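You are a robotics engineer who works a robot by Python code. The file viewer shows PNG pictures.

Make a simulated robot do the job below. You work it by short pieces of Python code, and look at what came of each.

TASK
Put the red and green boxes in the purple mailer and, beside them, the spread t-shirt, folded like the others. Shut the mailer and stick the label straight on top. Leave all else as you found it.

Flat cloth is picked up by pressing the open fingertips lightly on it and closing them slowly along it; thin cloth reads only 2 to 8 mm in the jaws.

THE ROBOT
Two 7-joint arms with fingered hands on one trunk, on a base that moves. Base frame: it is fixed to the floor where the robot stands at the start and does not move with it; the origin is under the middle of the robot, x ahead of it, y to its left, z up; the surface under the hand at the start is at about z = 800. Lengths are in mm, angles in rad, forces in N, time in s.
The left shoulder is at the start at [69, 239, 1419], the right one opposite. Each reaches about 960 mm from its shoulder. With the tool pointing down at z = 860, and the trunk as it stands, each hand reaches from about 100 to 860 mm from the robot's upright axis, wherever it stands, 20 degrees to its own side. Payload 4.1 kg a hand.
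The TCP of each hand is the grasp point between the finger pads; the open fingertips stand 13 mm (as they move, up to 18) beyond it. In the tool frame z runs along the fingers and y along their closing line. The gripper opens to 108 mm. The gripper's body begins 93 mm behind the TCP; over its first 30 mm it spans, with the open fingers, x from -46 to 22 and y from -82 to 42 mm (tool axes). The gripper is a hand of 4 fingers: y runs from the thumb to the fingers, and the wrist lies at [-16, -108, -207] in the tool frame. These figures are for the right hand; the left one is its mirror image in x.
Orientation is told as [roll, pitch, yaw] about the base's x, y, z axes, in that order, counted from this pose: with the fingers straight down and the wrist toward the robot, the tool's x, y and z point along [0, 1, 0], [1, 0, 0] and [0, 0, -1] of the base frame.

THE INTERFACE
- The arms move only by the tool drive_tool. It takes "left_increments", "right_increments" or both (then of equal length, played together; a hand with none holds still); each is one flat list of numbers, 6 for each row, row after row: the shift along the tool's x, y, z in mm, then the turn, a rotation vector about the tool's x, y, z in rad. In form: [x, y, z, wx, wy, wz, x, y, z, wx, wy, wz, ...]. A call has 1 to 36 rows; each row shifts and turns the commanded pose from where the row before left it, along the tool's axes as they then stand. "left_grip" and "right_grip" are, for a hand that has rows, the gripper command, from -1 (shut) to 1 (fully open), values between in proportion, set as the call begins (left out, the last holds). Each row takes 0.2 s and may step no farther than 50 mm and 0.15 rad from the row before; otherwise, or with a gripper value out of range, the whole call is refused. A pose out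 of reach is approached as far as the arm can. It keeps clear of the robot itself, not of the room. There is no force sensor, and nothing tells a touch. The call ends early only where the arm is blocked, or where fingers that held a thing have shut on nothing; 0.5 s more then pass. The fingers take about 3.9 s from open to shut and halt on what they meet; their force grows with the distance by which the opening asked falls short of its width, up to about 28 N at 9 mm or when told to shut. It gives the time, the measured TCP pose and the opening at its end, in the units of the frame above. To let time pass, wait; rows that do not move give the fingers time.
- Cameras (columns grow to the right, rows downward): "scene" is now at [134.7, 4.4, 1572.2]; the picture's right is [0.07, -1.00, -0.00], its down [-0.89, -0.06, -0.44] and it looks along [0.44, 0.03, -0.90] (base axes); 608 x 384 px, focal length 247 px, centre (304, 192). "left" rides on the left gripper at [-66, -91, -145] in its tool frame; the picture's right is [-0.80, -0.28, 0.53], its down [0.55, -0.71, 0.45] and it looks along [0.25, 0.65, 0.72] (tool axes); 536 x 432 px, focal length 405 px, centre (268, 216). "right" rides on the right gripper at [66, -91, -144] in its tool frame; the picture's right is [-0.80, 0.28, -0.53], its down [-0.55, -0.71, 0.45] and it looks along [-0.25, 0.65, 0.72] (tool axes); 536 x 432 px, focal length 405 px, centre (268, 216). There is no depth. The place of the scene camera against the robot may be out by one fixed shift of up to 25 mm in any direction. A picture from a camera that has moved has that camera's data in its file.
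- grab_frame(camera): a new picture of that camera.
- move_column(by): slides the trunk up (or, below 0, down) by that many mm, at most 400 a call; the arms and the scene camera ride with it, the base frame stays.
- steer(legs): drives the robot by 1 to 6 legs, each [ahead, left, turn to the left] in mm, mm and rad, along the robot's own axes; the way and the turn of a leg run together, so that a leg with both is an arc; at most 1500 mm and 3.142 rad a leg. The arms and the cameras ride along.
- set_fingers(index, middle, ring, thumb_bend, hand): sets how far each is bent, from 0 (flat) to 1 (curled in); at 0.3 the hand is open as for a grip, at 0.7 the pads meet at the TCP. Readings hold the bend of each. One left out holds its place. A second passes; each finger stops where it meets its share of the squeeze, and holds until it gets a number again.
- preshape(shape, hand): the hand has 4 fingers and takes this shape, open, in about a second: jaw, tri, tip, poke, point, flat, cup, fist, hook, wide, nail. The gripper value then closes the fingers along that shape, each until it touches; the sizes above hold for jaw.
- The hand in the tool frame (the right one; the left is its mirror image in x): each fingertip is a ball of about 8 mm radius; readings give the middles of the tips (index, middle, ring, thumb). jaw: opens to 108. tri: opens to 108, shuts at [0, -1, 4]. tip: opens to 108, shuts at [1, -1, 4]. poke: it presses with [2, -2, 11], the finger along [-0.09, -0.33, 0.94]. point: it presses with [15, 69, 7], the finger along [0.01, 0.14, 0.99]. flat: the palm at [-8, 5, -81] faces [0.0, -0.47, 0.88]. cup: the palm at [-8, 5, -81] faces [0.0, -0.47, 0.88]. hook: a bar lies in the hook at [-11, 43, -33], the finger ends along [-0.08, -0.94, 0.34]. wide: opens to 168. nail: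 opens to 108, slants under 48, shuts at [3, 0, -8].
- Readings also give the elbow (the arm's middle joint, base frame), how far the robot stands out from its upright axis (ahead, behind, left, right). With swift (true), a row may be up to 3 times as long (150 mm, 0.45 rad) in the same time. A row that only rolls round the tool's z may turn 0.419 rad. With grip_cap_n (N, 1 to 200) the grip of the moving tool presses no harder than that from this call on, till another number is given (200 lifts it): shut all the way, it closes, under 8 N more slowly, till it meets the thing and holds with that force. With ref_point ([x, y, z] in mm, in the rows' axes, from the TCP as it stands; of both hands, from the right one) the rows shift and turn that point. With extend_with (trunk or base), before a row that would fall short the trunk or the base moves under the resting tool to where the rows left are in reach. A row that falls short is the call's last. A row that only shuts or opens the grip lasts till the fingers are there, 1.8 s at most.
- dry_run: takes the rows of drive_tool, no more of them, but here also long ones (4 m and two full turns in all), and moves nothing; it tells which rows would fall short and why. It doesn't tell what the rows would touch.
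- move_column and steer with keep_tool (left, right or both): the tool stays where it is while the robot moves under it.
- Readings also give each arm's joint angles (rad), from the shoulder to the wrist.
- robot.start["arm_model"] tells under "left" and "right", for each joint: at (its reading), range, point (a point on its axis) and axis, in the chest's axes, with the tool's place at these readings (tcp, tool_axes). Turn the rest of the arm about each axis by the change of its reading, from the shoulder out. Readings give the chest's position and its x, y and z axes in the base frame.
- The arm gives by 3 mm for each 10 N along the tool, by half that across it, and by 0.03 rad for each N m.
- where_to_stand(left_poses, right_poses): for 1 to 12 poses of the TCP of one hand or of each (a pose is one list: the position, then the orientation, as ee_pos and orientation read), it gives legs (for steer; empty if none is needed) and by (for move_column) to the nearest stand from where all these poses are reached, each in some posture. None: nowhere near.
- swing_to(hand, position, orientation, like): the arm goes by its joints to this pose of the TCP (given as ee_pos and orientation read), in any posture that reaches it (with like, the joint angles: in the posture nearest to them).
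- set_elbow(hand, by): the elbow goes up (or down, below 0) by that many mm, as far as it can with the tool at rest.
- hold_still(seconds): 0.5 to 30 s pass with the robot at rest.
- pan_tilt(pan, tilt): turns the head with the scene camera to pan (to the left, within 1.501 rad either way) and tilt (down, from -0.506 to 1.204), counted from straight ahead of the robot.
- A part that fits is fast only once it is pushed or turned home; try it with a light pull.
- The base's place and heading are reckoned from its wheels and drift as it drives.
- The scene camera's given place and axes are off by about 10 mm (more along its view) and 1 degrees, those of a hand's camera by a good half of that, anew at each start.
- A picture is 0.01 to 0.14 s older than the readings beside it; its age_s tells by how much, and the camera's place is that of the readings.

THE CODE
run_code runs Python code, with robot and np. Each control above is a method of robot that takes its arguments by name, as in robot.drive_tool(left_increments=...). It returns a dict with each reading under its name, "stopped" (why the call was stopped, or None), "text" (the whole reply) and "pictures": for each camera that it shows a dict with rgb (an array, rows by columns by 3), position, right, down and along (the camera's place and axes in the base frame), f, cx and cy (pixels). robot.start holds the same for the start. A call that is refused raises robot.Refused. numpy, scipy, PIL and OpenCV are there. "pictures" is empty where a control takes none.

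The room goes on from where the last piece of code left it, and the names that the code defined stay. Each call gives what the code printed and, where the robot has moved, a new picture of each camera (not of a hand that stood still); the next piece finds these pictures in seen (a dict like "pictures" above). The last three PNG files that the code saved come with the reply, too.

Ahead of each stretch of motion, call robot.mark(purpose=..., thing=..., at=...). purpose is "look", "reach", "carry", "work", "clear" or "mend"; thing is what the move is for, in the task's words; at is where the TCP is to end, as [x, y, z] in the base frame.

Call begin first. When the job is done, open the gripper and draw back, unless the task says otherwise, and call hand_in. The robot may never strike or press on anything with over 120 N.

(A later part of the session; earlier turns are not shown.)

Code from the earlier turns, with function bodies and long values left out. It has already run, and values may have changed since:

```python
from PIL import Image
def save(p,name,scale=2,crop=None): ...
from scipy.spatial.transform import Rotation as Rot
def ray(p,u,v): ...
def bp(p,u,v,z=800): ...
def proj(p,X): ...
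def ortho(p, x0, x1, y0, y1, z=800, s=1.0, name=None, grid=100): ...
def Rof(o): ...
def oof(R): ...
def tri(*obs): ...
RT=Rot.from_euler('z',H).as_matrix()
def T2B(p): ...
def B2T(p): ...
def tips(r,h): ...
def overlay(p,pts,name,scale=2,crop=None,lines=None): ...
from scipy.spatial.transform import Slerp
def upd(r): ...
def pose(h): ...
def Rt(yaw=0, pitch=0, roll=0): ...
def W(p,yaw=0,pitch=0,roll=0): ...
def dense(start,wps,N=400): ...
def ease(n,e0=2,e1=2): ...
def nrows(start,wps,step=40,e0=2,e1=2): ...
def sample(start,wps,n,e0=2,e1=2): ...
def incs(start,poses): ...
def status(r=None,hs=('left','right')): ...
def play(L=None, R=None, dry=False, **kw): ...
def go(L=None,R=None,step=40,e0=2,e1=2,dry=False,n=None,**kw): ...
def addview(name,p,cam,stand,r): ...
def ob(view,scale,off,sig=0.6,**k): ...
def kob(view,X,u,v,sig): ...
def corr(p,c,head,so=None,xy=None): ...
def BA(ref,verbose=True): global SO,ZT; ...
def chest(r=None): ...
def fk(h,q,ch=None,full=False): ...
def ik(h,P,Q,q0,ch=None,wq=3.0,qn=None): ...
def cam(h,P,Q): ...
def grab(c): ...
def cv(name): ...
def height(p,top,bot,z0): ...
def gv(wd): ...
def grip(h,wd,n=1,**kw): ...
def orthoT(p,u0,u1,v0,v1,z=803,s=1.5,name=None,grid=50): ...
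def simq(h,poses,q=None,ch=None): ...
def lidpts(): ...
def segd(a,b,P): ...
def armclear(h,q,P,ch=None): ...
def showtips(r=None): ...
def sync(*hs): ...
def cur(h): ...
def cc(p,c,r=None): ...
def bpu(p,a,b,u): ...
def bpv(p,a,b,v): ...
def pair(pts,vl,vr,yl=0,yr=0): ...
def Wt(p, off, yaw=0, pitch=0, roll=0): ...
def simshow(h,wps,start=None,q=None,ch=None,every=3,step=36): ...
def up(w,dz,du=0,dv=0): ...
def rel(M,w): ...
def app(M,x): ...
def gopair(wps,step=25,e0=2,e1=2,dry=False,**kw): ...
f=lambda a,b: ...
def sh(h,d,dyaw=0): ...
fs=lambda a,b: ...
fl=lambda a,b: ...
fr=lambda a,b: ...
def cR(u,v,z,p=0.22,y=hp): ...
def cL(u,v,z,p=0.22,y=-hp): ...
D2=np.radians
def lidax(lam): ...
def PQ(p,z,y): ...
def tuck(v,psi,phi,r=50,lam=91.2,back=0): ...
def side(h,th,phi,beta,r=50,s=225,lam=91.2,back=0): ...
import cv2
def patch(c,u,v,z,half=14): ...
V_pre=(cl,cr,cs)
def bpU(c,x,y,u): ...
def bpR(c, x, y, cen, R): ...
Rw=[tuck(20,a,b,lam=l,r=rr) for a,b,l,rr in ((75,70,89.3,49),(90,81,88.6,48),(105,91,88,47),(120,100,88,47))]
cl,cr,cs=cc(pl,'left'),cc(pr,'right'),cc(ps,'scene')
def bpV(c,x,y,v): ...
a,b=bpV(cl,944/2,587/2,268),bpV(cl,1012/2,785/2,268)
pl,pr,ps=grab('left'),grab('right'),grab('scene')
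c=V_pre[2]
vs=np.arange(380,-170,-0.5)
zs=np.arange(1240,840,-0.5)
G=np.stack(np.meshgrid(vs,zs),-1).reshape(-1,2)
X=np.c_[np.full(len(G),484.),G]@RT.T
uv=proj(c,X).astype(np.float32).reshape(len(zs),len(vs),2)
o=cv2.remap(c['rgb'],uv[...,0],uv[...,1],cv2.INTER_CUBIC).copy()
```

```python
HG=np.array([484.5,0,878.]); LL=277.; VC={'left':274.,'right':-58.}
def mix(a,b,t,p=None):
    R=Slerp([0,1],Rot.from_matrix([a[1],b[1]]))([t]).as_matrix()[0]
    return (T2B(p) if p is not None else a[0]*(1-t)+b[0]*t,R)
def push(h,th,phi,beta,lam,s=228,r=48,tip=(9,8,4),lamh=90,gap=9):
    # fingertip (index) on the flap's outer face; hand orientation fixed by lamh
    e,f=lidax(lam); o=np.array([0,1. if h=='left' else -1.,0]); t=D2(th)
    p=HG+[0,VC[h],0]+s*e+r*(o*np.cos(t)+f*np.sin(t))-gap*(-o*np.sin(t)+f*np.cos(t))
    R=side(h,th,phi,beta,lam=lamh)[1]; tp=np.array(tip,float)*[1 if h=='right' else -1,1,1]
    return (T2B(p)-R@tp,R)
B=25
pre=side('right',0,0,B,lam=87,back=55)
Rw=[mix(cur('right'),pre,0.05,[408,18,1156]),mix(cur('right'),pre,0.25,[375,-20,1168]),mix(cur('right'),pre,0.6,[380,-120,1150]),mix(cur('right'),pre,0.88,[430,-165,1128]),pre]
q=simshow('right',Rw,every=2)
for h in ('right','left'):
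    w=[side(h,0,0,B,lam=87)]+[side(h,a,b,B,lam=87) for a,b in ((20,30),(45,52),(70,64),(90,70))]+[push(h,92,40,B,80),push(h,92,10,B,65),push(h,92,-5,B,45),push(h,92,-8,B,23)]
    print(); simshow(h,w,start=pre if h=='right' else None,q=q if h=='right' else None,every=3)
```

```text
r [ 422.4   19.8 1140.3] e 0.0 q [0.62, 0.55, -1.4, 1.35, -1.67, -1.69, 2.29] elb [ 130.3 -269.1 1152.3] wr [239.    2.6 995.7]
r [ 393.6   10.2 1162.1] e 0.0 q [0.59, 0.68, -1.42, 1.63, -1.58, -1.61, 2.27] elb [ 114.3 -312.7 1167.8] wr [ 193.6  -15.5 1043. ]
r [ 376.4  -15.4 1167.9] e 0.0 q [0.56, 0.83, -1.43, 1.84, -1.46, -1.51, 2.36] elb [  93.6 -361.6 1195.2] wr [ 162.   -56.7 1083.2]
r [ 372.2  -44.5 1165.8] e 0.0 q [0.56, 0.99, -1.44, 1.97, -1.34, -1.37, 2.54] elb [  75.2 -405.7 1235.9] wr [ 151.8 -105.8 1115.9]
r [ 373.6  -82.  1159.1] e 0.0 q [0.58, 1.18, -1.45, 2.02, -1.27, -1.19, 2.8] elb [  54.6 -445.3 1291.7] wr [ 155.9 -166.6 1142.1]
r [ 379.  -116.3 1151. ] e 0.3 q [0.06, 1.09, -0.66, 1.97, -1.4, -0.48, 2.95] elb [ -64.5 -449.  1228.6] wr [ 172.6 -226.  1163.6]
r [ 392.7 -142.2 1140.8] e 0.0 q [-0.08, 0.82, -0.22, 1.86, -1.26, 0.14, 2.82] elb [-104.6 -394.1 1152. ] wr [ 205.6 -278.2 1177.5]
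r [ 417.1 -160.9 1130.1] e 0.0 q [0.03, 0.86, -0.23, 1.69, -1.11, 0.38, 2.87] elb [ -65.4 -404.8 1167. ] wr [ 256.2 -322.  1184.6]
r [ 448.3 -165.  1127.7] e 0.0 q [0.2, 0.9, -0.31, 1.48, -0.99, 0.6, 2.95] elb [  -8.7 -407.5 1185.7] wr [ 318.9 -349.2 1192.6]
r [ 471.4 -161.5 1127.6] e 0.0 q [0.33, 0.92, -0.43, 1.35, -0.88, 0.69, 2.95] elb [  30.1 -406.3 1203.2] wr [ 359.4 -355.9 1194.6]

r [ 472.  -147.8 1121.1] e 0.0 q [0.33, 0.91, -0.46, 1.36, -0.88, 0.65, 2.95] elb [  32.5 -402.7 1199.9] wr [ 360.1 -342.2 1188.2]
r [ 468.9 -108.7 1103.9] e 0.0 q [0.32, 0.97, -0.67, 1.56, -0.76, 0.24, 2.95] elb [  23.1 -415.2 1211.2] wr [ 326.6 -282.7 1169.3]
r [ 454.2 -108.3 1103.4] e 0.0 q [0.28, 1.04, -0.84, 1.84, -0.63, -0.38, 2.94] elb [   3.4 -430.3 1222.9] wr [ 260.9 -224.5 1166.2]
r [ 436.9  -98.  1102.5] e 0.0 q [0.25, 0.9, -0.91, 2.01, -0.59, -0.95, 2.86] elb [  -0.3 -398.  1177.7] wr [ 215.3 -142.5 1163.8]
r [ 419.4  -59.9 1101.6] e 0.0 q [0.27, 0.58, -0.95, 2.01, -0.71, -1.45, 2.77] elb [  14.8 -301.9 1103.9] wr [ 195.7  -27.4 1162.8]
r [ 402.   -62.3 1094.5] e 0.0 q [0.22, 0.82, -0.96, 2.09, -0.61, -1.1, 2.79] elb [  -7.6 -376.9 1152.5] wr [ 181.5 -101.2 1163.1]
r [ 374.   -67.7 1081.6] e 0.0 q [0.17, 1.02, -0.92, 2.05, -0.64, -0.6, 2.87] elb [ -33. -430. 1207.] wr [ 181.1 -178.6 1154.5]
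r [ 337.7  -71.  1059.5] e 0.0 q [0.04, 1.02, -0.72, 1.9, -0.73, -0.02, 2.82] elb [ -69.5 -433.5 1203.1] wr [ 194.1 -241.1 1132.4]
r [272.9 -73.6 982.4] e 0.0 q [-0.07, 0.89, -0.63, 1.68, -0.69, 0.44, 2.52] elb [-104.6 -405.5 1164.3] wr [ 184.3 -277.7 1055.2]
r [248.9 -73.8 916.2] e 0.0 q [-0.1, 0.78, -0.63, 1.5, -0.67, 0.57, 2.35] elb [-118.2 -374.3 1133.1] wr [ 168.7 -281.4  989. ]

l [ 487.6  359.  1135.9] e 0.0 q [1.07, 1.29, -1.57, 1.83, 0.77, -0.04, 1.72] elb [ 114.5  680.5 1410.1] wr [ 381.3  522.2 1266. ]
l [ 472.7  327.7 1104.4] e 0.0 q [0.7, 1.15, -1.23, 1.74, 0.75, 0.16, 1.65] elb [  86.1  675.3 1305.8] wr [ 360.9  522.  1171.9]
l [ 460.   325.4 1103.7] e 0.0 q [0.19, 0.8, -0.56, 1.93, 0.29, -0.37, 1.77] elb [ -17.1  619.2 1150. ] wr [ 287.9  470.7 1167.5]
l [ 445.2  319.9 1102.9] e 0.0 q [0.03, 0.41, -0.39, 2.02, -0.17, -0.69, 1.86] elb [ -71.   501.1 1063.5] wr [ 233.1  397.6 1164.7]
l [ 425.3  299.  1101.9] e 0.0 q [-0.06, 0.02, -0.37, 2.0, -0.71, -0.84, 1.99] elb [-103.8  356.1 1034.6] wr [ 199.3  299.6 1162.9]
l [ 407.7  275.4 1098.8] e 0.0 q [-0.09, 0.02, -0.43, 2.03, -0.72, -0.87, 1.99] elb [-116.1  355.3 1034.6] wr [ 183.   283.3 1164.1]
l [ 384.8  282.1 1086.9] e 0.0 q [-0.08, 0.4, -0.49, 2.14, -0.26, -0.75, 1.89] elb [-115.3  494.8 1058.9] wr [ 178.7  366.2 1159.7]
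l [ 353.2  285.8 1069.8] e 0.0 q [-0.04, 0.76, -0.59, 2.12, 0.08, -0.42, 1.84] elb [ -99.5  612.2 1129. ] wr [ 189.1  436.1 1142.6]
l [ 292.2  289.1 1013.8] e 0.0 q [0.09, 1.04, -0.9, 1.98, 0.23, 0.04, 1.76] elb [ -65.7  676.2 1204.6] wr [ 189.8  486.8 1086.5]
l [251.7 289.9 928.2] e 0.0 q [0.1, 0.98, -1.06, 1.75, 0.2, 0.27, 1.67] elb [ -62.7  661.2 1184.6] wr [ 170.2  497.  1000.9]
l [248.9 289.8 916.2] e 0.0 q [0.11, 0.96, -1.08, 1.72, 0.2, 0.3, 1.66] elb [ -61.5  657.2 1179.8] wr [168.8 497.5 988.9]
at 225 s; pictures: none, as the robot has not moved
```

```python
B=30
pre=side('right',0,0,B,lam=87,back=55)
def rp(p,yaw,pitch,roll): return W(p,yaw,pitch,roll)
print(np.round(oof(RT.T@pre[1]),2))
RwA=[mix(cur('right'),pre,0.05,[408,18,1156]),mix(cur('right'),pre,0.25,[375,-20,1168]),mix(cur('right'),pre,0.6,[380,-120,1150]),mix(cur('right'),pre,0.88,[430,-165,1128]),pre]
RwB=[rp([408,18,1156],0,-1.68,0),rp([378,-10,1165],0,-1.35,0),rp([372,-80,1155],0,-0.75,0.15),rp([400,-150,1140],0,-0.3,0.55),rp([440,-168,1132],0,-0.1,0.88),pre]
for w in (RwA,RwB):
    print(nrows(cur('right'),w,38)); q=simshow('right',w,every=3); r=go(None,w,step=38,dry=True)
    w2=[side('right',0,0,B,lam=87)]+[side('right',a,b,B,lam=87) for a,b in ((20,30),(45,52),(70,64),(90,70))]+[push('right',92,40,B,80),push('right',92,10,B,65),push('right',92,-5,B,45),push('right',92,-8,B,23)]
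    simshow('right',w2,start=pre,q=q,every=4); r=go(None,w+w2,step=45,dry=True); print()
```

```text
[ 1.1 -0.1 -0. ]
18
r [ 422.5   19.9 1140.1] e 0.0 q [0.62, 0.55, -1.4, 1.35, -1.67, -1.69, 2.29] elb [ 130.3 -268.9 1152.2] wr [239.1   2.7 995.5]
r [ 383.1   -1.8 1166. ] e 0.0 q [0.58, 0.75, -1.42, 1.75, -1.52, -1.56, 2.28] elb [ 103.5 -337.  1179.2] wr [ 174.2  -33.5 1065.2]
r [ 372.2  -44.3 1165.9] e 0.0 q [0.56, 0.99, -1.44, 1.98, -1.33, -1.37, 2.48] elb [  74.9 -405.  1234.5] wr [ 150.3 -102.8 1119.4]
r [ 375.9 -100.1 1155.1] e 0.0 q [0.59, 1.27, -1.44, 2.04, -1.22, -1.07, 2.87] elb [  43.9 -459.6 1319.4] wr [ 160.8 -192.7 1159.8]
r [ 392.8 -142.7 1140.7] e 0.1 q [-0.02, 1.02, -0.39, 1.89, -1.3, -0.05, 2.95] elb [ -83.5 -438.2 1208.1] wr [ 203.7 -272.6 1187.6]
r [ 430.2 -165.  1128. ] e 0.0 q [0.13, 0.99, -0.35, 1.64, -1.06, 0.4, 2.95] elb [ -34.6 -430.  1206.5] wr [ 283.  -331.  1202.7]
r [ 471.2 -159.1 1132.2] e 0.0 q [0.38, 1.04, -0.58, 1.42, -0.82, 0.57, 2.95] elb [  36.1 -428.9 1241.3] wr [ 358.3 -346.4 1215.9]
every row is in reach
right fingertips at the last pose, as now bent (base frame): [[442.0, -278.0, 1140.0], [440.0, -289.0, 1124.0], [439.0, -300.0, 1111.0], [382.0, -270.0, 1127.0]]
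r [ 471.9 -146.  1124.5] e 0.0 q [0.39, 1.02, -0.61, 1.43, -0.82, 0.54, 2.95] elb [  39.7 -425.1 1237.4] wr [ 359.  -333.3 1208.2]
r [ 464.5 -108.5 1104. ] e 0.0 q [0.42, 1.12, -0.92, 1.71, -0.64, -0.08, 2.95] elb [  34.2 -440.6 1261.5] wr [ 304.1 -258.5 1185.2]
r [ 443.1 -102.7 1103.2] e 0.0 q [0.4, 1.06, -1.06, 2.02, -0.49, -0.87, 2.9] elb [  31.1 -429.2 1238. ] wr [ 232.1 -167.  1181.7]
r [ 419.5  -59.8 1101.9] e 0.0 q [0.4, 0.68, -1.09, 2.06, -0.55, -1.6, 2.82] elb [  58.7 -324.8 1138.9] wr [ 201.6  -24.9 1180.1]
r [ 392.1  -65.  1091. ] e 0.0 q [0.35, 0.99, -1.12, 2.15, -0.5, -1.07, 2.83] elb [  21.8 -415.5 1210.9] wr [ 183.2 -123.6 1178.9]
r [ 351.7  -70.4 1069.7] e 0.0 q [0.24, 1.16, -0.99, 2.01, -0.69, -0.35, 2.92] elb [ -21.7 -455.  1254.2] wr [ 191.5 -215.8 1159.2]
r [273.  -74.1 983. ] e 0.0 q [-0.03, 0.96, -0.7, 1.74, -0.73, 0.34, 2.56] elb [ -92.7 -421.8 1184.4] wr [ 183.6 -271.2 1072.6]
r [248.9 -74.3 916.8] e 0.0 q [-0.08, 0.83, -0.68, 1.57, -0.71, 0.47, 2.38] elb [-112.6 -389.4 1147.2] wr [ 167.8 -274.9 1006.4]
every row is in reach
right fingertips at the last pose, as now bent (base frame): [[250.0, -134.0, 922.0], [249.0, -144.0, 906.0], [249.0, -155.0, 893.0], [189.0, -134.0, 913.0]]

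20
r [ 422.4   19.8 1140.4] e 0.0 q [0.62, 0.55, -1.4, 1.36, -1.66, -1.68, 2.27] elb [ 129.9 -269.5 1152.1] wr [237.6   3.7 997.5]
r [ 383.3   -0.8 1164.2] e 0.0 q [0.56, 0.73, -1.41, 1.81, -1.45, -1.55, 2.01] elb [ 101.3 -330.3 1171.6] wr [ 164.5  -16.9 1082.4]
r [ 370.4  -36.6 1162.5] e 0.0 q [0.54, 0.92, -1.39, 2.11, -1.12, -1.42, 1.93] elb [  78.  -386.9 1211.9] wr [ 137.9  -64.2 1158.3]
r [ 371.6  -78.7 1155.2] e 0.0 q [0.58, 1.16, -1.36, 2.29, -0.72, -1.22, 1.95] elb [  61.1 -440.2 1286.7] wr [ 153.6 -124.9 1227. ]
r [ 386.7 -122.3 1146.7] e 0.0 q [0.58, 1.39, -1.25, 2.22, -0.51, -0.71, 2.22] elb [  25.4 -476.6 1362.6] wr [ 201.  -210.9 1258.4]
r [ 406.2 -157.3 1137.7] e 0.0 q [0.52, 1.44, -1.09, 1.99, -0.36, -0.16, 2.37] elb [   9.2 -483.5 1375. ] wr [ 261.  -291.3 1263.4]
r [ 448.3 -165.7 1132. ] e 0.0 q [0.54, 1.3, -1.04, 1.68, -0.16, 0.24, 2.42] elb [  35.3 -467.2 1334.5] wr [ 330.9 -341.7 1232.5]
r [ 471.2 -159.1 1132.2] e 0.0 q [0.57, 1.23, -1.04, 1.57, -0.1, 0.35, 2.44] elb [  53.9 -453.7 1314.2] wr [ 358.3 -346.4 1215.9]
every row is in reach
right fingertips at the last pose, as now bent (base frame): [[442.0, -278.0, 1140.0], [440.0, -289.0, 1124.0], [439.0, -300.0, 1111.0], [382.0, -270.0, 1127.0]]
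r [ 471.9 -146.  1124.5] e 0.0 q [0.57, 1.2, -1.04, 1.57, -0.11, 0.32, 2.43] elb [  57.8 -449.3 1306.2] wr [ 359.  -333.3 1208.2]
r [ 464.5 -108.5 1104. ] e 0.0 q [0.37, 1.08, -0.87, 1.8, -0.2, -0.15, 2.47] elb [  24.6 -436.3 1246. ] wr [ 304.1 -258.4 1185.3]
r [ 443.1 -102.7 1103.2] e 0.0 q [0.21, 0.89, -0.77, 2.03, -0.4, -0.82, 2.57] elb [ -11.8 -397.4 1172.5] wr [ 232.1 -167.  1181.7]
r [ 419.5  -59.8 1101.9] e 0.0 q [0.22, 0.5, -0.84, 2.03, -0.67, -1.45, 2.58] elb [   1.6 -275.4 1085.5] wr [ 201.6  -24.9 1180.1]
r [ 392.1  -65.  1091. ] e 0.0 q [0.15, 0.82, -0.84, 2.15, -0.45, -0.99, 2.53] elb [ -31.2 -379.6 1147.9] wr [ 183.2 -123.6 1178.9]
r [ 351.7  -70.4 1069.7] e 0.0 q [0.11, 1.06, -0.83, 2.06, -0.38, -0.35, 2.49] elb [ -52.2 -439.7 1216.1] wr [ 191.5 -215.8 1159.2]
r [273.  -74.1 983. ] e 0.0 q [0.03, 1.03, -0.84, 1.8, -0.4, 0.24, 2.28] elb [ -77.5 -435.5 1204.7] wr [ 183.6 -271.2 1072.6]
r [248.9 -74.3 916.8] e 0.0 q [-0.02, 0.92, -0.84, 1.63, -0.41, 0.36, 2.15] elb [ -94.  -408.7 1168.3] wr [ 167.8 -274.9 1006.4]
every row is in reach
right fingertips at the last pose, as now bent (base frame): [[250.0, -133.0, 922.0], [249.0, -144.0, 906.0], [249.0, -155.0, 893.0], [189.0, -133.0, 913.0]]
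at 225 s; pictures: scene, right
```

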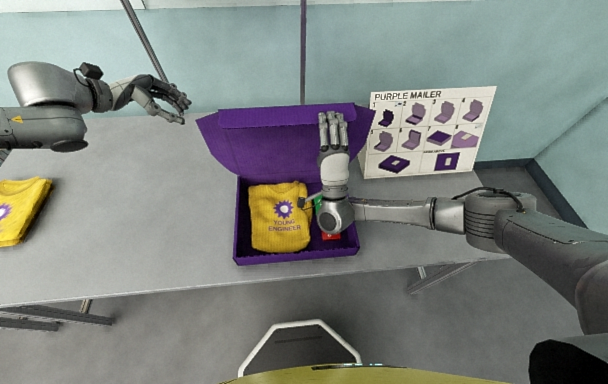

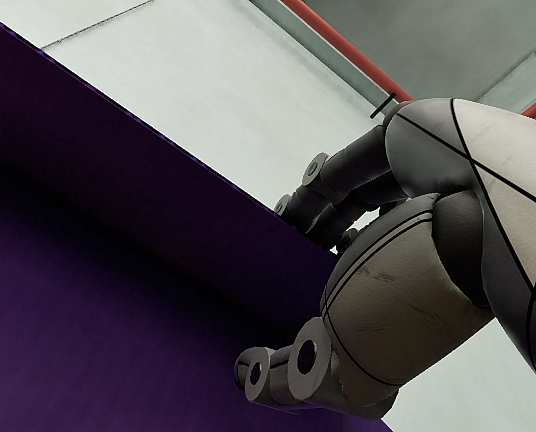

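```python
robot.mark(purpose='reach',thing='purple mailer: side flaps of the lid',at=side('right',0,0,B,lam=87)[0].tolist())
RwB=[rp([424,19,1156],0,-1.68,0),rp([402,12,1172],0,-1.55,0),rp([376,-20,1172],0,-1.25,0),rp([372,-85,1158],0,-0.72,0.17),rp([400,-150,1140],0,-0.3,0.55),rp([440,-168,1132],0,-0.1,0.88),pre]
r=go(None,RwB,step=38,e0=3,e1=2)
status(); showtips()
pl,pr,ps=grab('left'),grab('right'),grab('scene')
save(pl,'l.png',2); save(pr,'r.png',2); save(ps,'s.png',4,(180,20,440,280))
```

```text
t 230.6 stopped None base [-140.9, 161.3, -0.264] chest z 1419.2
left T [ 489.6  362.6 1141.8] rpy [-0.782, 0.023, 0.003] w 42.1 elb [ 113.1  678.7 1427. ] q [1.129, 1.312, -1.618, 1.857, 0.777, -0.072, 1.723]
right T [ 470.4 -159.3 1131.7] rpy [1.044, -0.054, 0.003] w 45.7 elb [  51. -458. 1317.] q [0.564, 1.239, -1.038, 1.592, -0.089, 0.335, 2.419]
left tips [[518.6, 354.4, 1143.9], [519.6, 367.0, 1131.6], [519.7, 382.5, 1121.9], [460.2, 362.5, 1138.6]] tool [[-7.8, 28.9, 3.9], [9.7, 30.2, 3.7], [27.6, 30.6, -0.3], [2.7, -29.3, 2.8]]
right tips [[500.6, -151.3, 1140.1], [501.9, -160.7, 1122.7], [503.0, -173.9, 1109.6], [439.5, -158.6, 1125.2]] tool [[9.8, 30.6, 3.4], [-10.0, 30.9, 4.1], [-28.0, 31.3, -0.7], [-3.8, -31.2, 3.1]]
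at 231 s; pictures: scene, right, l.png, r.png, s.png
```

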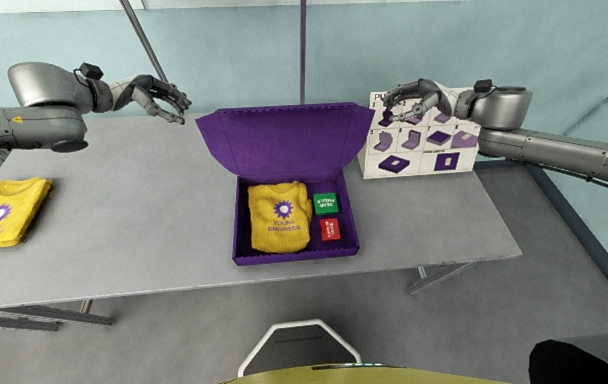

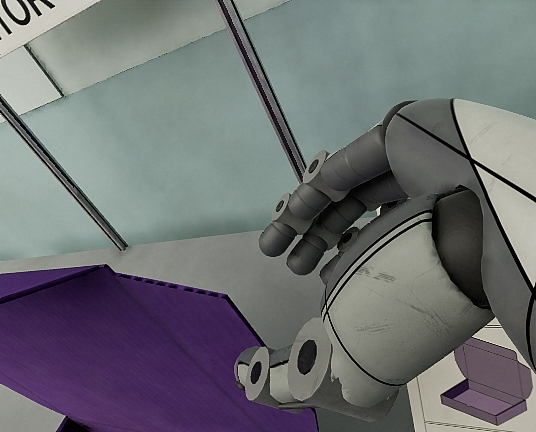

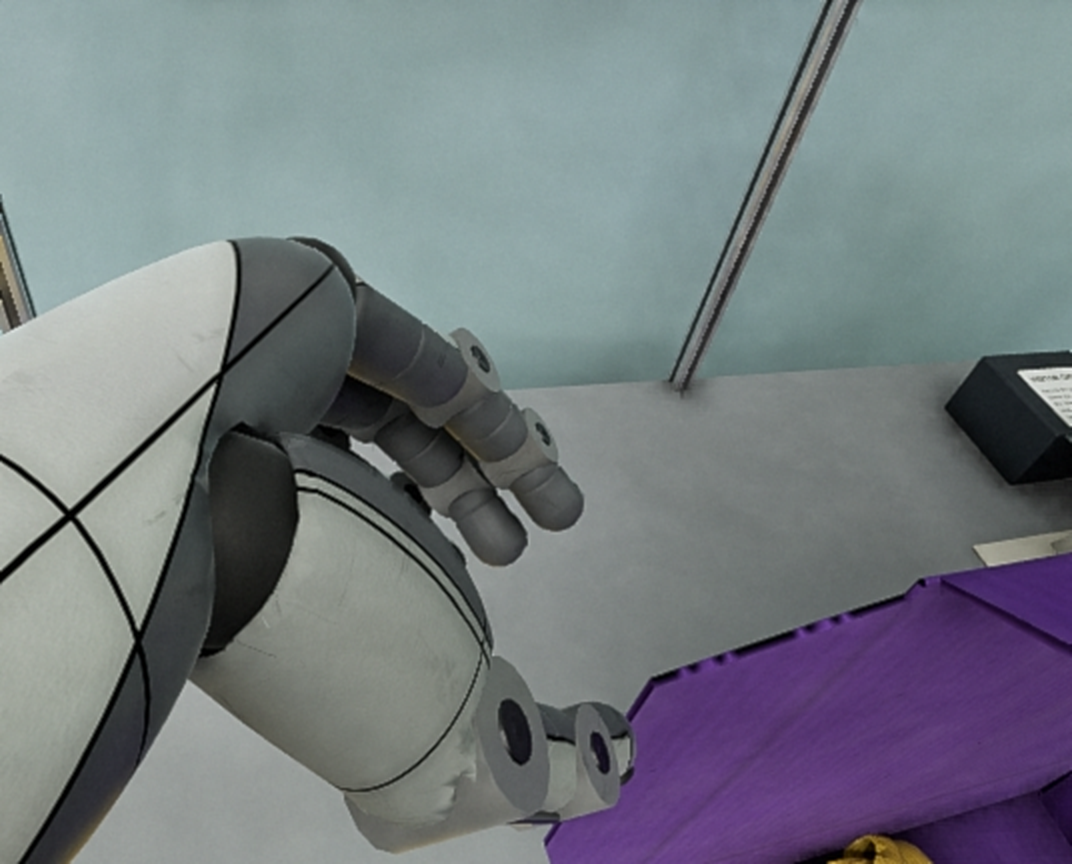

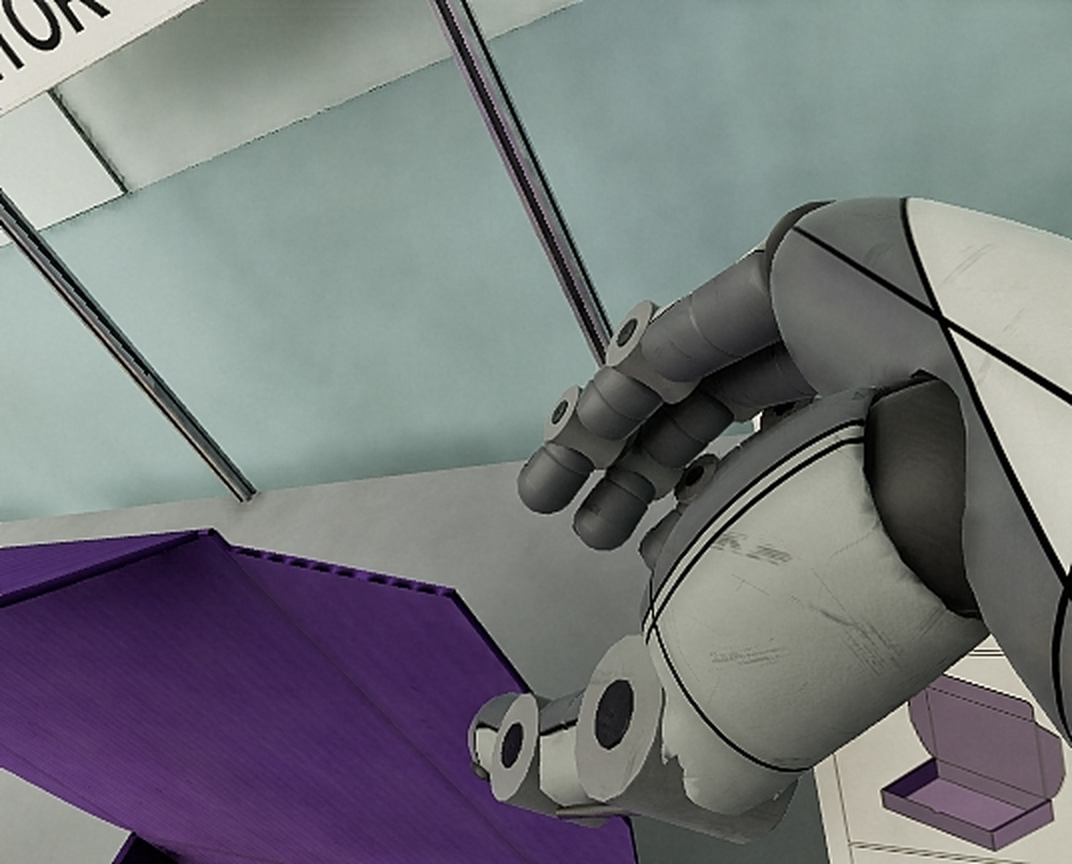

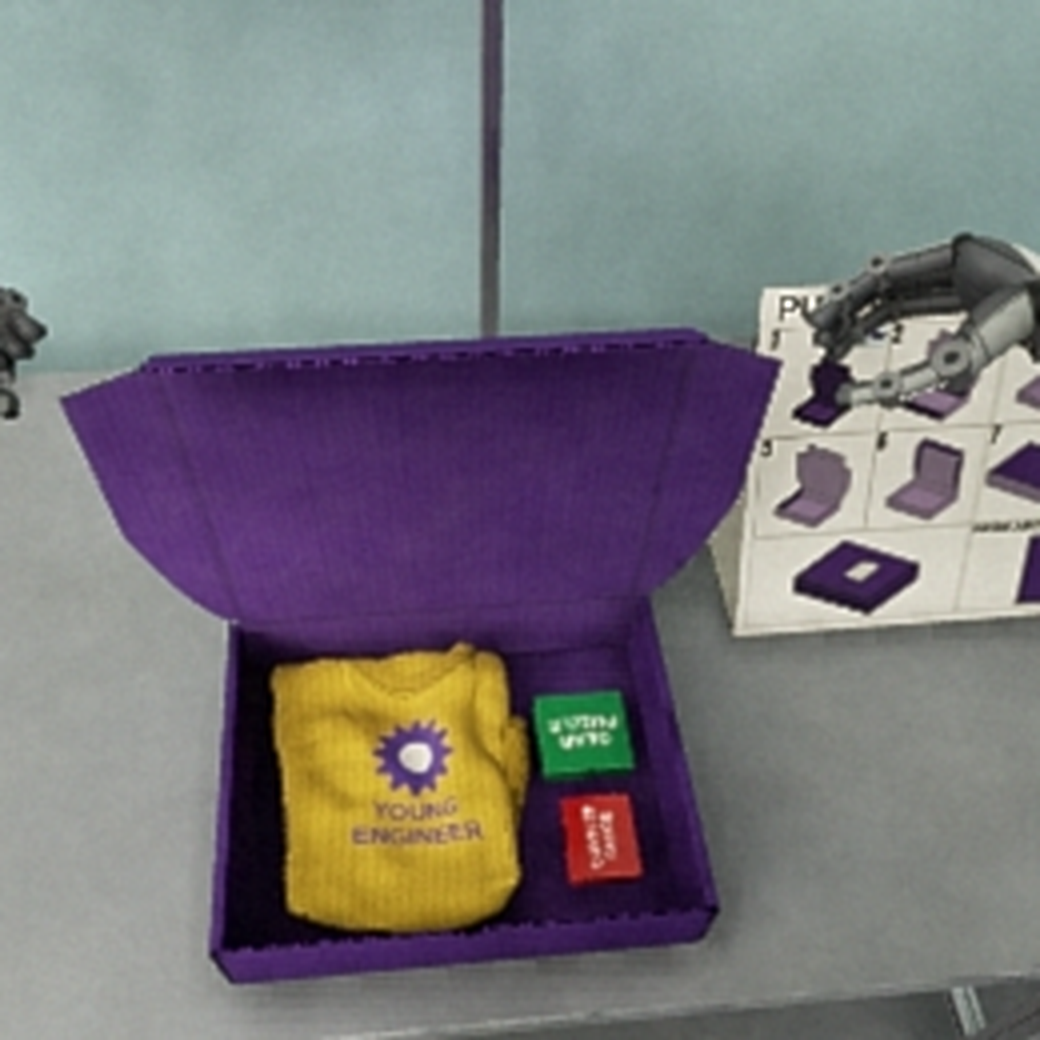

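```python
cl,cr,cs=cc(pl,'left'),cc(pr,'right'),cc(ps,'scene')
S=lambda x,y:(cs,180+x/4-.4,20+y/4-.4)
def T3(*o): X,e=tri(*o); return B2T(X),e
print('L tip',T3((cl,652/2-.25,682/2-.25),S(61,400)))
print('R tip',T3((cr,453/2-.25,593/2-.25),S(783,362)))
print('R crease top',T3((cr,232/2-.25,548/2-.25),S(706,340)))
print('L crease top',T3((cl,906/2-.25,597/2-.25),S(142,368)))
a,b=bpV(cl,940/2,582/2,269),bpV(cl,1070/2,643/2,269); print(a,b,np.degrees(np.arctan2(a[0]-b[0],b[2]-a[2])))
a,b=bpV(cr,200/2,535/2,-54),bpV(cr,2/2,602/2,-54); print(a,b,np.degrees(np.arctan2(a[0]-b[0],b[2]-a[2])))
print(bpR(cs,180+420/4,20+355/4,[474,1155],66))
print('R flap edge',bpU(cr,527/2,692/2,476),bpU(cr,635/2,850/2,479))
```

```text
L tip (array([ 475.2,  337.1, 1126.1]), [1.7, 0.3])
R tip (array([ 480.3, -124.4, 1123.2]), [0.1, 0.0])
R crease top (array([ 475.7,  -67.3, 1148.4]), [1.7, 0.4])
L crease top (array([ 471.6,  279.3, 1151.7]), [1.7, 0.3])
[ 473.4  269.  1154.2] [ 445.6  269.  1173.6] 55.09105723888906
[ 479.3  -54.  1151.7] [ 434.3  -54.  1179.9] 57.92599912470591
[array([ 418.7,  111.8, 1191. ]), array([ 521.4,  111. , 1109.1])]
R flap edge [ 476.  -130.1 1085.4] [ 479.  -123.6  982.9]
at 231 s; pictures: none, as the robot has not moved
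```

```python
VC={'left':274.,'right':-60.}; LAM={'left':88.0,'right':88.4}
sd=lambda h,th,phi,back=0,r=45,lam=None:side(h,th,phi,B,r=r,s=222,lam=lam or LAM[h],back=back)
Lw=[sd('left',0,4,back=28),sd('left',0,6)]; Rw=[sd('right',0,4,back=28),sd('right',0,6)]
r=go(Lw,Rw,step=24,e0=1,e1=1,left_grip=gv(22),right_grip=gv(22))
r=upd(robot.drive_tool(left_increments=[0.]*6,right_increments=[0.]*6,left_grip=-1,right_grip=-1,grip_cap_n=8))
status(); showtips()
pl,pr,ps=grab('left'),grab('right'),grab('scene')
save(ps,'s.png',4,(160,40,420,280))
```

```text
t 234.5 stopped None base [-140.9, 161.3, -0.264] chest z 1419.2
left T [ 476.3  321.8 1101.8] rpy [-1.049, -0.035, 0.102] w 0.0 elb [  57.5  669.6 1264. ] q [0.52, 1.08, -0.967, 1.829, 0.562, -0.122, 1.73]
right T [ 477.2 -109.2 1101.9] rpy [1.045, -0.028, -0.098] w 0.0 elb [  58.6 -440.3 1281. ] q [0.536, 1.134, -1.031, 1.669, -0.106, 0.091, 2.428]
left tips [[481.7, 314.6, 1108.0], [483.0, 323.9, 1091.8], [481.5, 334.5, 1078.3], [467.1, 317.9, 1101.0]] tool [[-9.1, 4.8, 3.7], [9.6, 6.5, 3.9], [26.6, 5.6, 1.3], [-1.1, -9.6, 2.8]]
right tips [[484.2, -102.1, 1107.2], [483.5, -111.6, 1090.4], [483.8, -122.3, 1077.4], [468.2, -104.7, 1100.6]] tool [[8.3, 6.4, 4.1], [-11.0, 6.2, 4.3], [-27.6, 7.2, 1.7], [0.9, -9.4, 3.6]]
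at 235 s; pictures: scene, right, left, s.png
```

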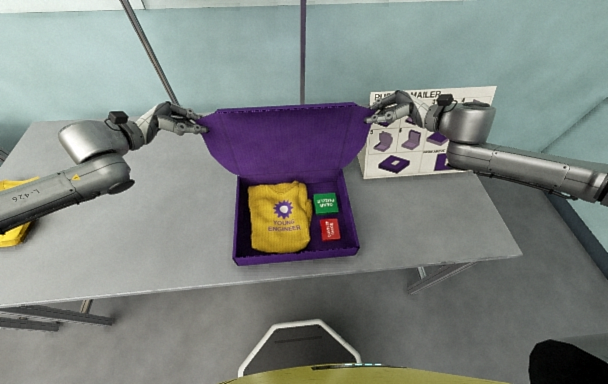

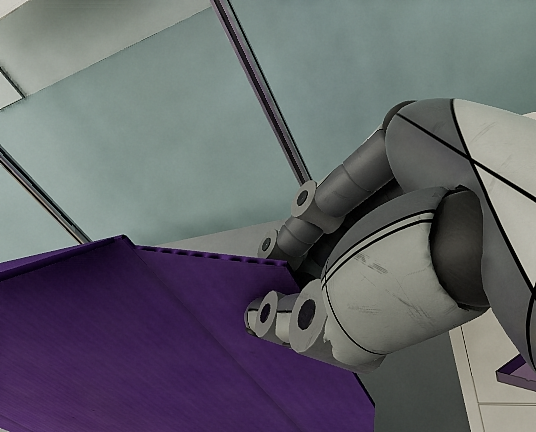

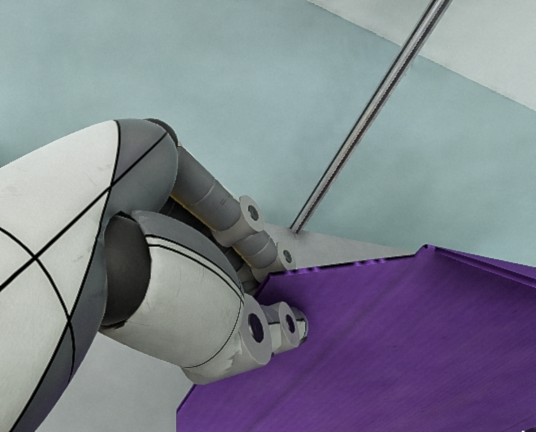

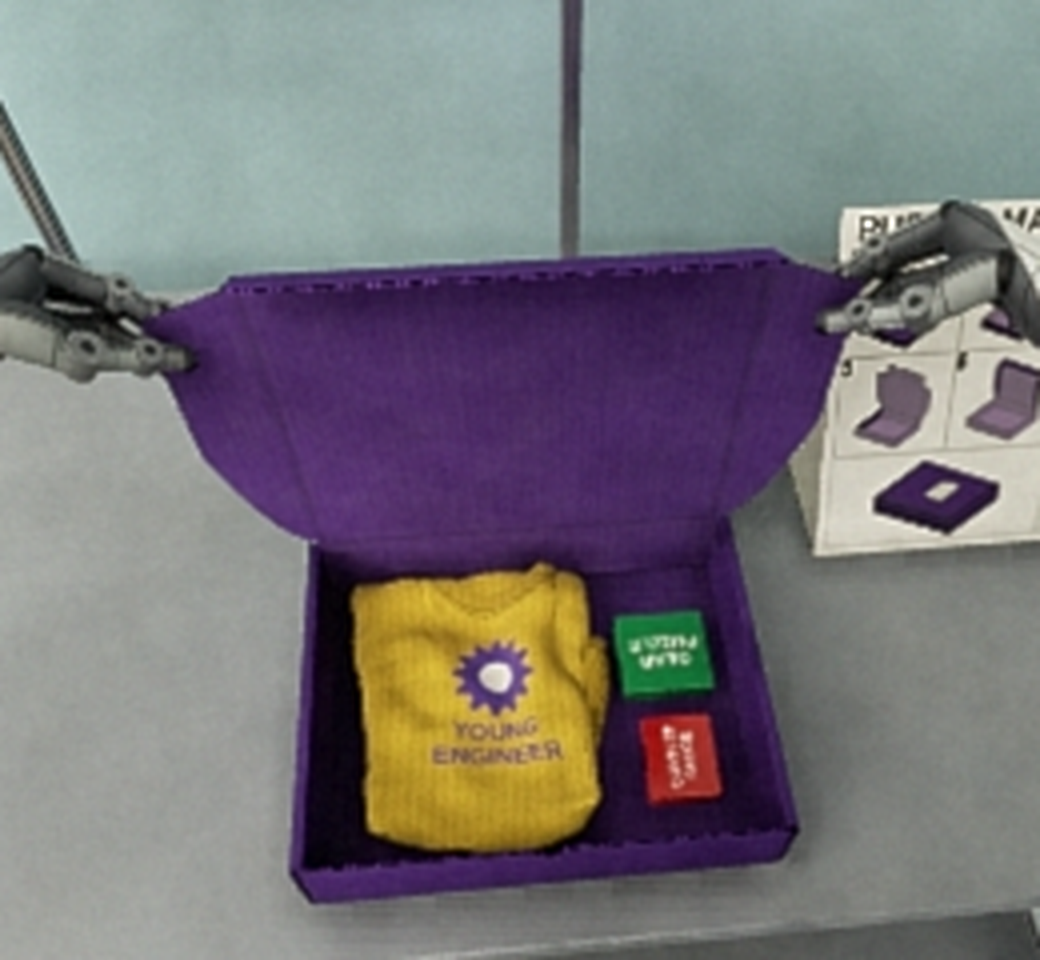

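```python
robot.mark(purpose='work',thing='purple mailer: fold the side flaps',at=sd('right',97,74)[0].tolist())
seq=((6,18),(15,33),(28,46),(45,58),(70,68),(97,74))
Lw=[sd('left',a,b) for a,b in seq]; Rw=[sd('right',a,b) for a,b in seq]
r=go(Lw,Rw,step=28,dry=True)
if 'every row is in reach' in r['text']:
    r=go(Lw,Rw,step=28)
status(); showtips()
pl,pr,ps=grab('left'),grab('right'),grab('scene')
save(ps,'s.png',4,(160,40,420,280))
```

```text
every row is in reach
left fingertips at the last pose, as now bent (base frame): [[494.0, 145.0, 1107.0], [487.0, 151.0, 1090.0], [478.0, 157.0, 1076.0], [482.0, 135.0, 1100.0]]
right fingertips at the last pose, as now bent (base frame): [[407.0, -174.0, 1106.0], [398.0, -175.0, 1090.0], [387.0, -176.0, 1076.0], [402.0, -159.0, 1100.0]]
t 238.2 stopped None base [-140.9, 161.3, -0.264] chest z 1418.8
left T [ 426.8  272.5 1101.9] rpy [-1.08, -0.01, 1.303] w 0.0 elb [ -30.6  399.3 1045. ] q [0.143, 0.162, -0.661, 1.925, -0.857, -1.388, 2.354]
right T [ 428.   -58.6 1102.1] rpy [1.079, -0.009, -1.296] w 0.0 elb [  30.7 -268.5 1092. ] q [0.304, 0.485, -0.901, 1.998, -0.646, -1.6, 2.635]
left tips [[437.1, 277.1, 1107.7], [427.5, 279.2, 1091.7], [415.3, 282.1, 1076.7], [427.4, 263.0, 1101.1]] tool [[-9.2, 7.2, 5.0], [9.6, 6.5, 3.9], [28.7, 6.0, -0.1], [-0.9, -9.0, 3.1]]
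right tips [[439.2, -65.6, 1107.8], [429.5, -65.2, 1091.9], [417.6, -72.3, 1078.6], [428.8, -51.1, 1101.1]] tool [[9.1, 9.9, 5.2], [-9.2, 6.7, 4.5], [-27.3, 10.2, -1.0], [0.5, -7.0, 2.9]]
at 238 s; pictures: scene, right, left, s.png
```

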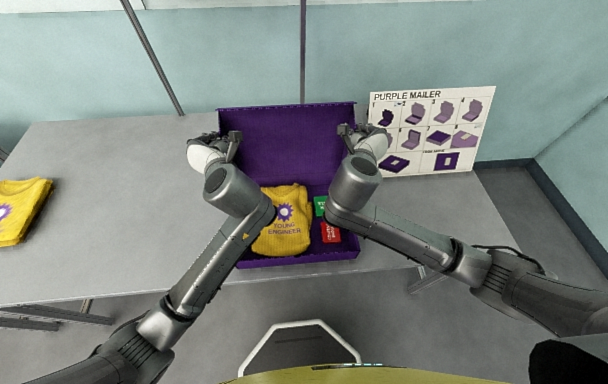

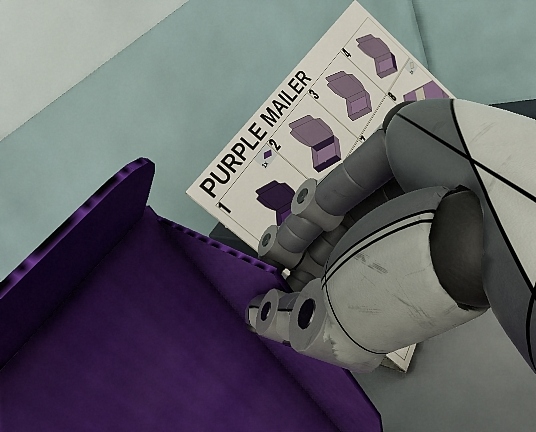

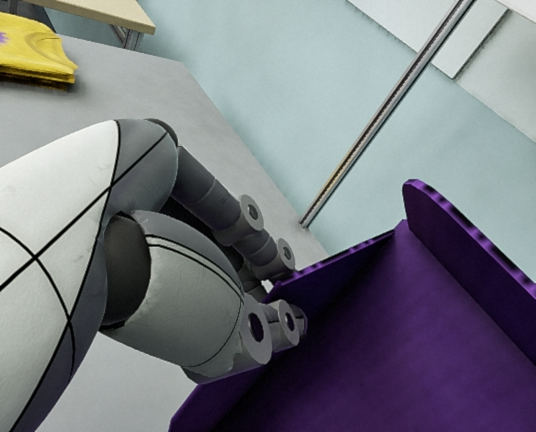

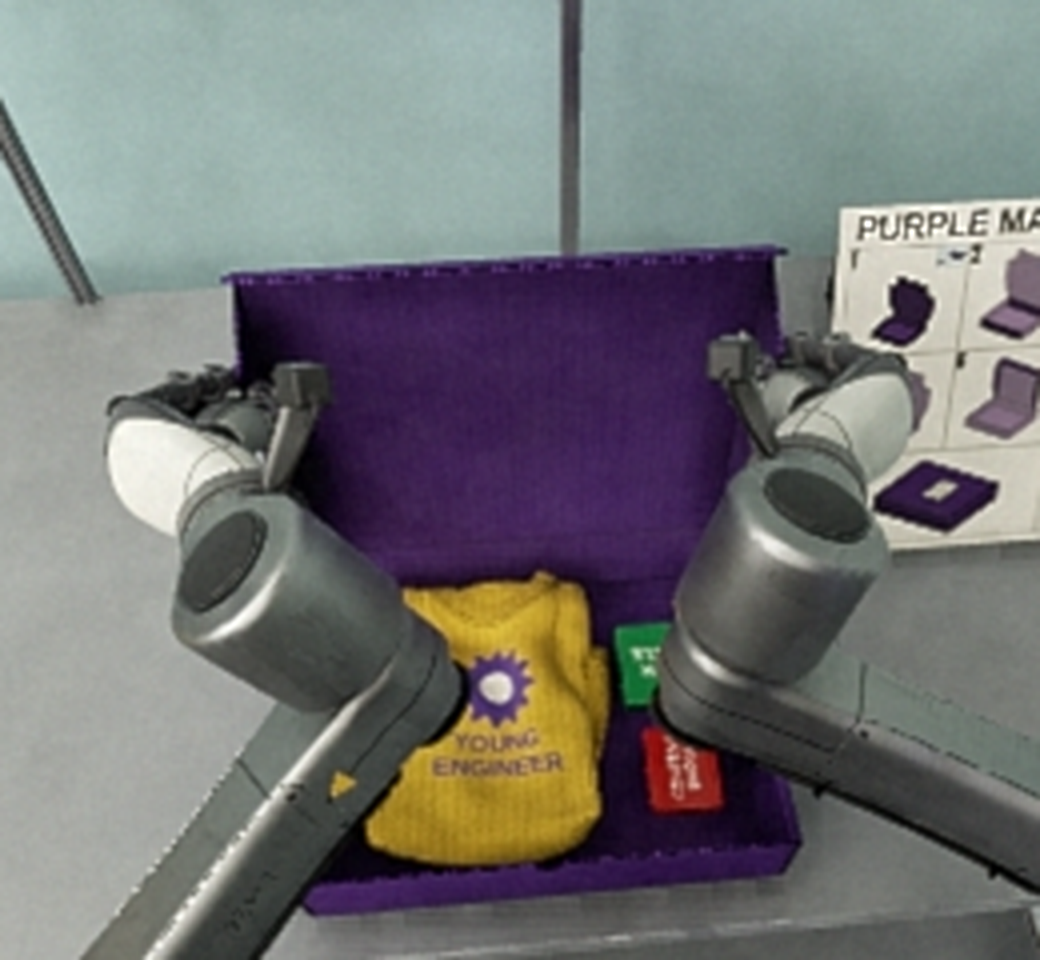

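```python
cl,cr,cs=cc(pl,'left'),cc(pr,'right'),cc(ps,'scene')
a=orthoT(V_pre[2],150,560,-130,340,803,1.4,'o0.png'); b=orthoT(cs,150,560,-130,340,803,1.4,'o1.png')
A,Bm=Image.open('o0.png'),Image.open('o1.png'); o=Image.new('RGB',(A.width*2,A.height)); o.paste(A,(0,0)); o.paste(Bm,(A.width,0)); o.save('o.png')
save(pl,'l.png',2); save(pr,'r.png',2)
print('L crease top',bpV(cl,403,221,274),' tip',bpU(cl,268,297,412),B2T(bp(cl,268,297,1127)),'low',B2T(bp(cl,170,424,998)))
print('R crease top',bpV(cr,149,207,-60),' tip',B2T(bp(cr,283,271,1125)),'low',B2T(bp(cr,380,418,997)))
```

```text
L crease top [ 483.8  274.  1149.6]  tip [ 412.   269.1 1115.9] [ 401.6  263.3 1127. ] low [406.9 267.6 998. ]
R crease top [ 469.8  -60.  1156.7]  tip [ 410.9  -60.4 1125. ] low [411.3 -58.5 997. ]
at 238 s; pictures: o.png, l.png, r.png
```

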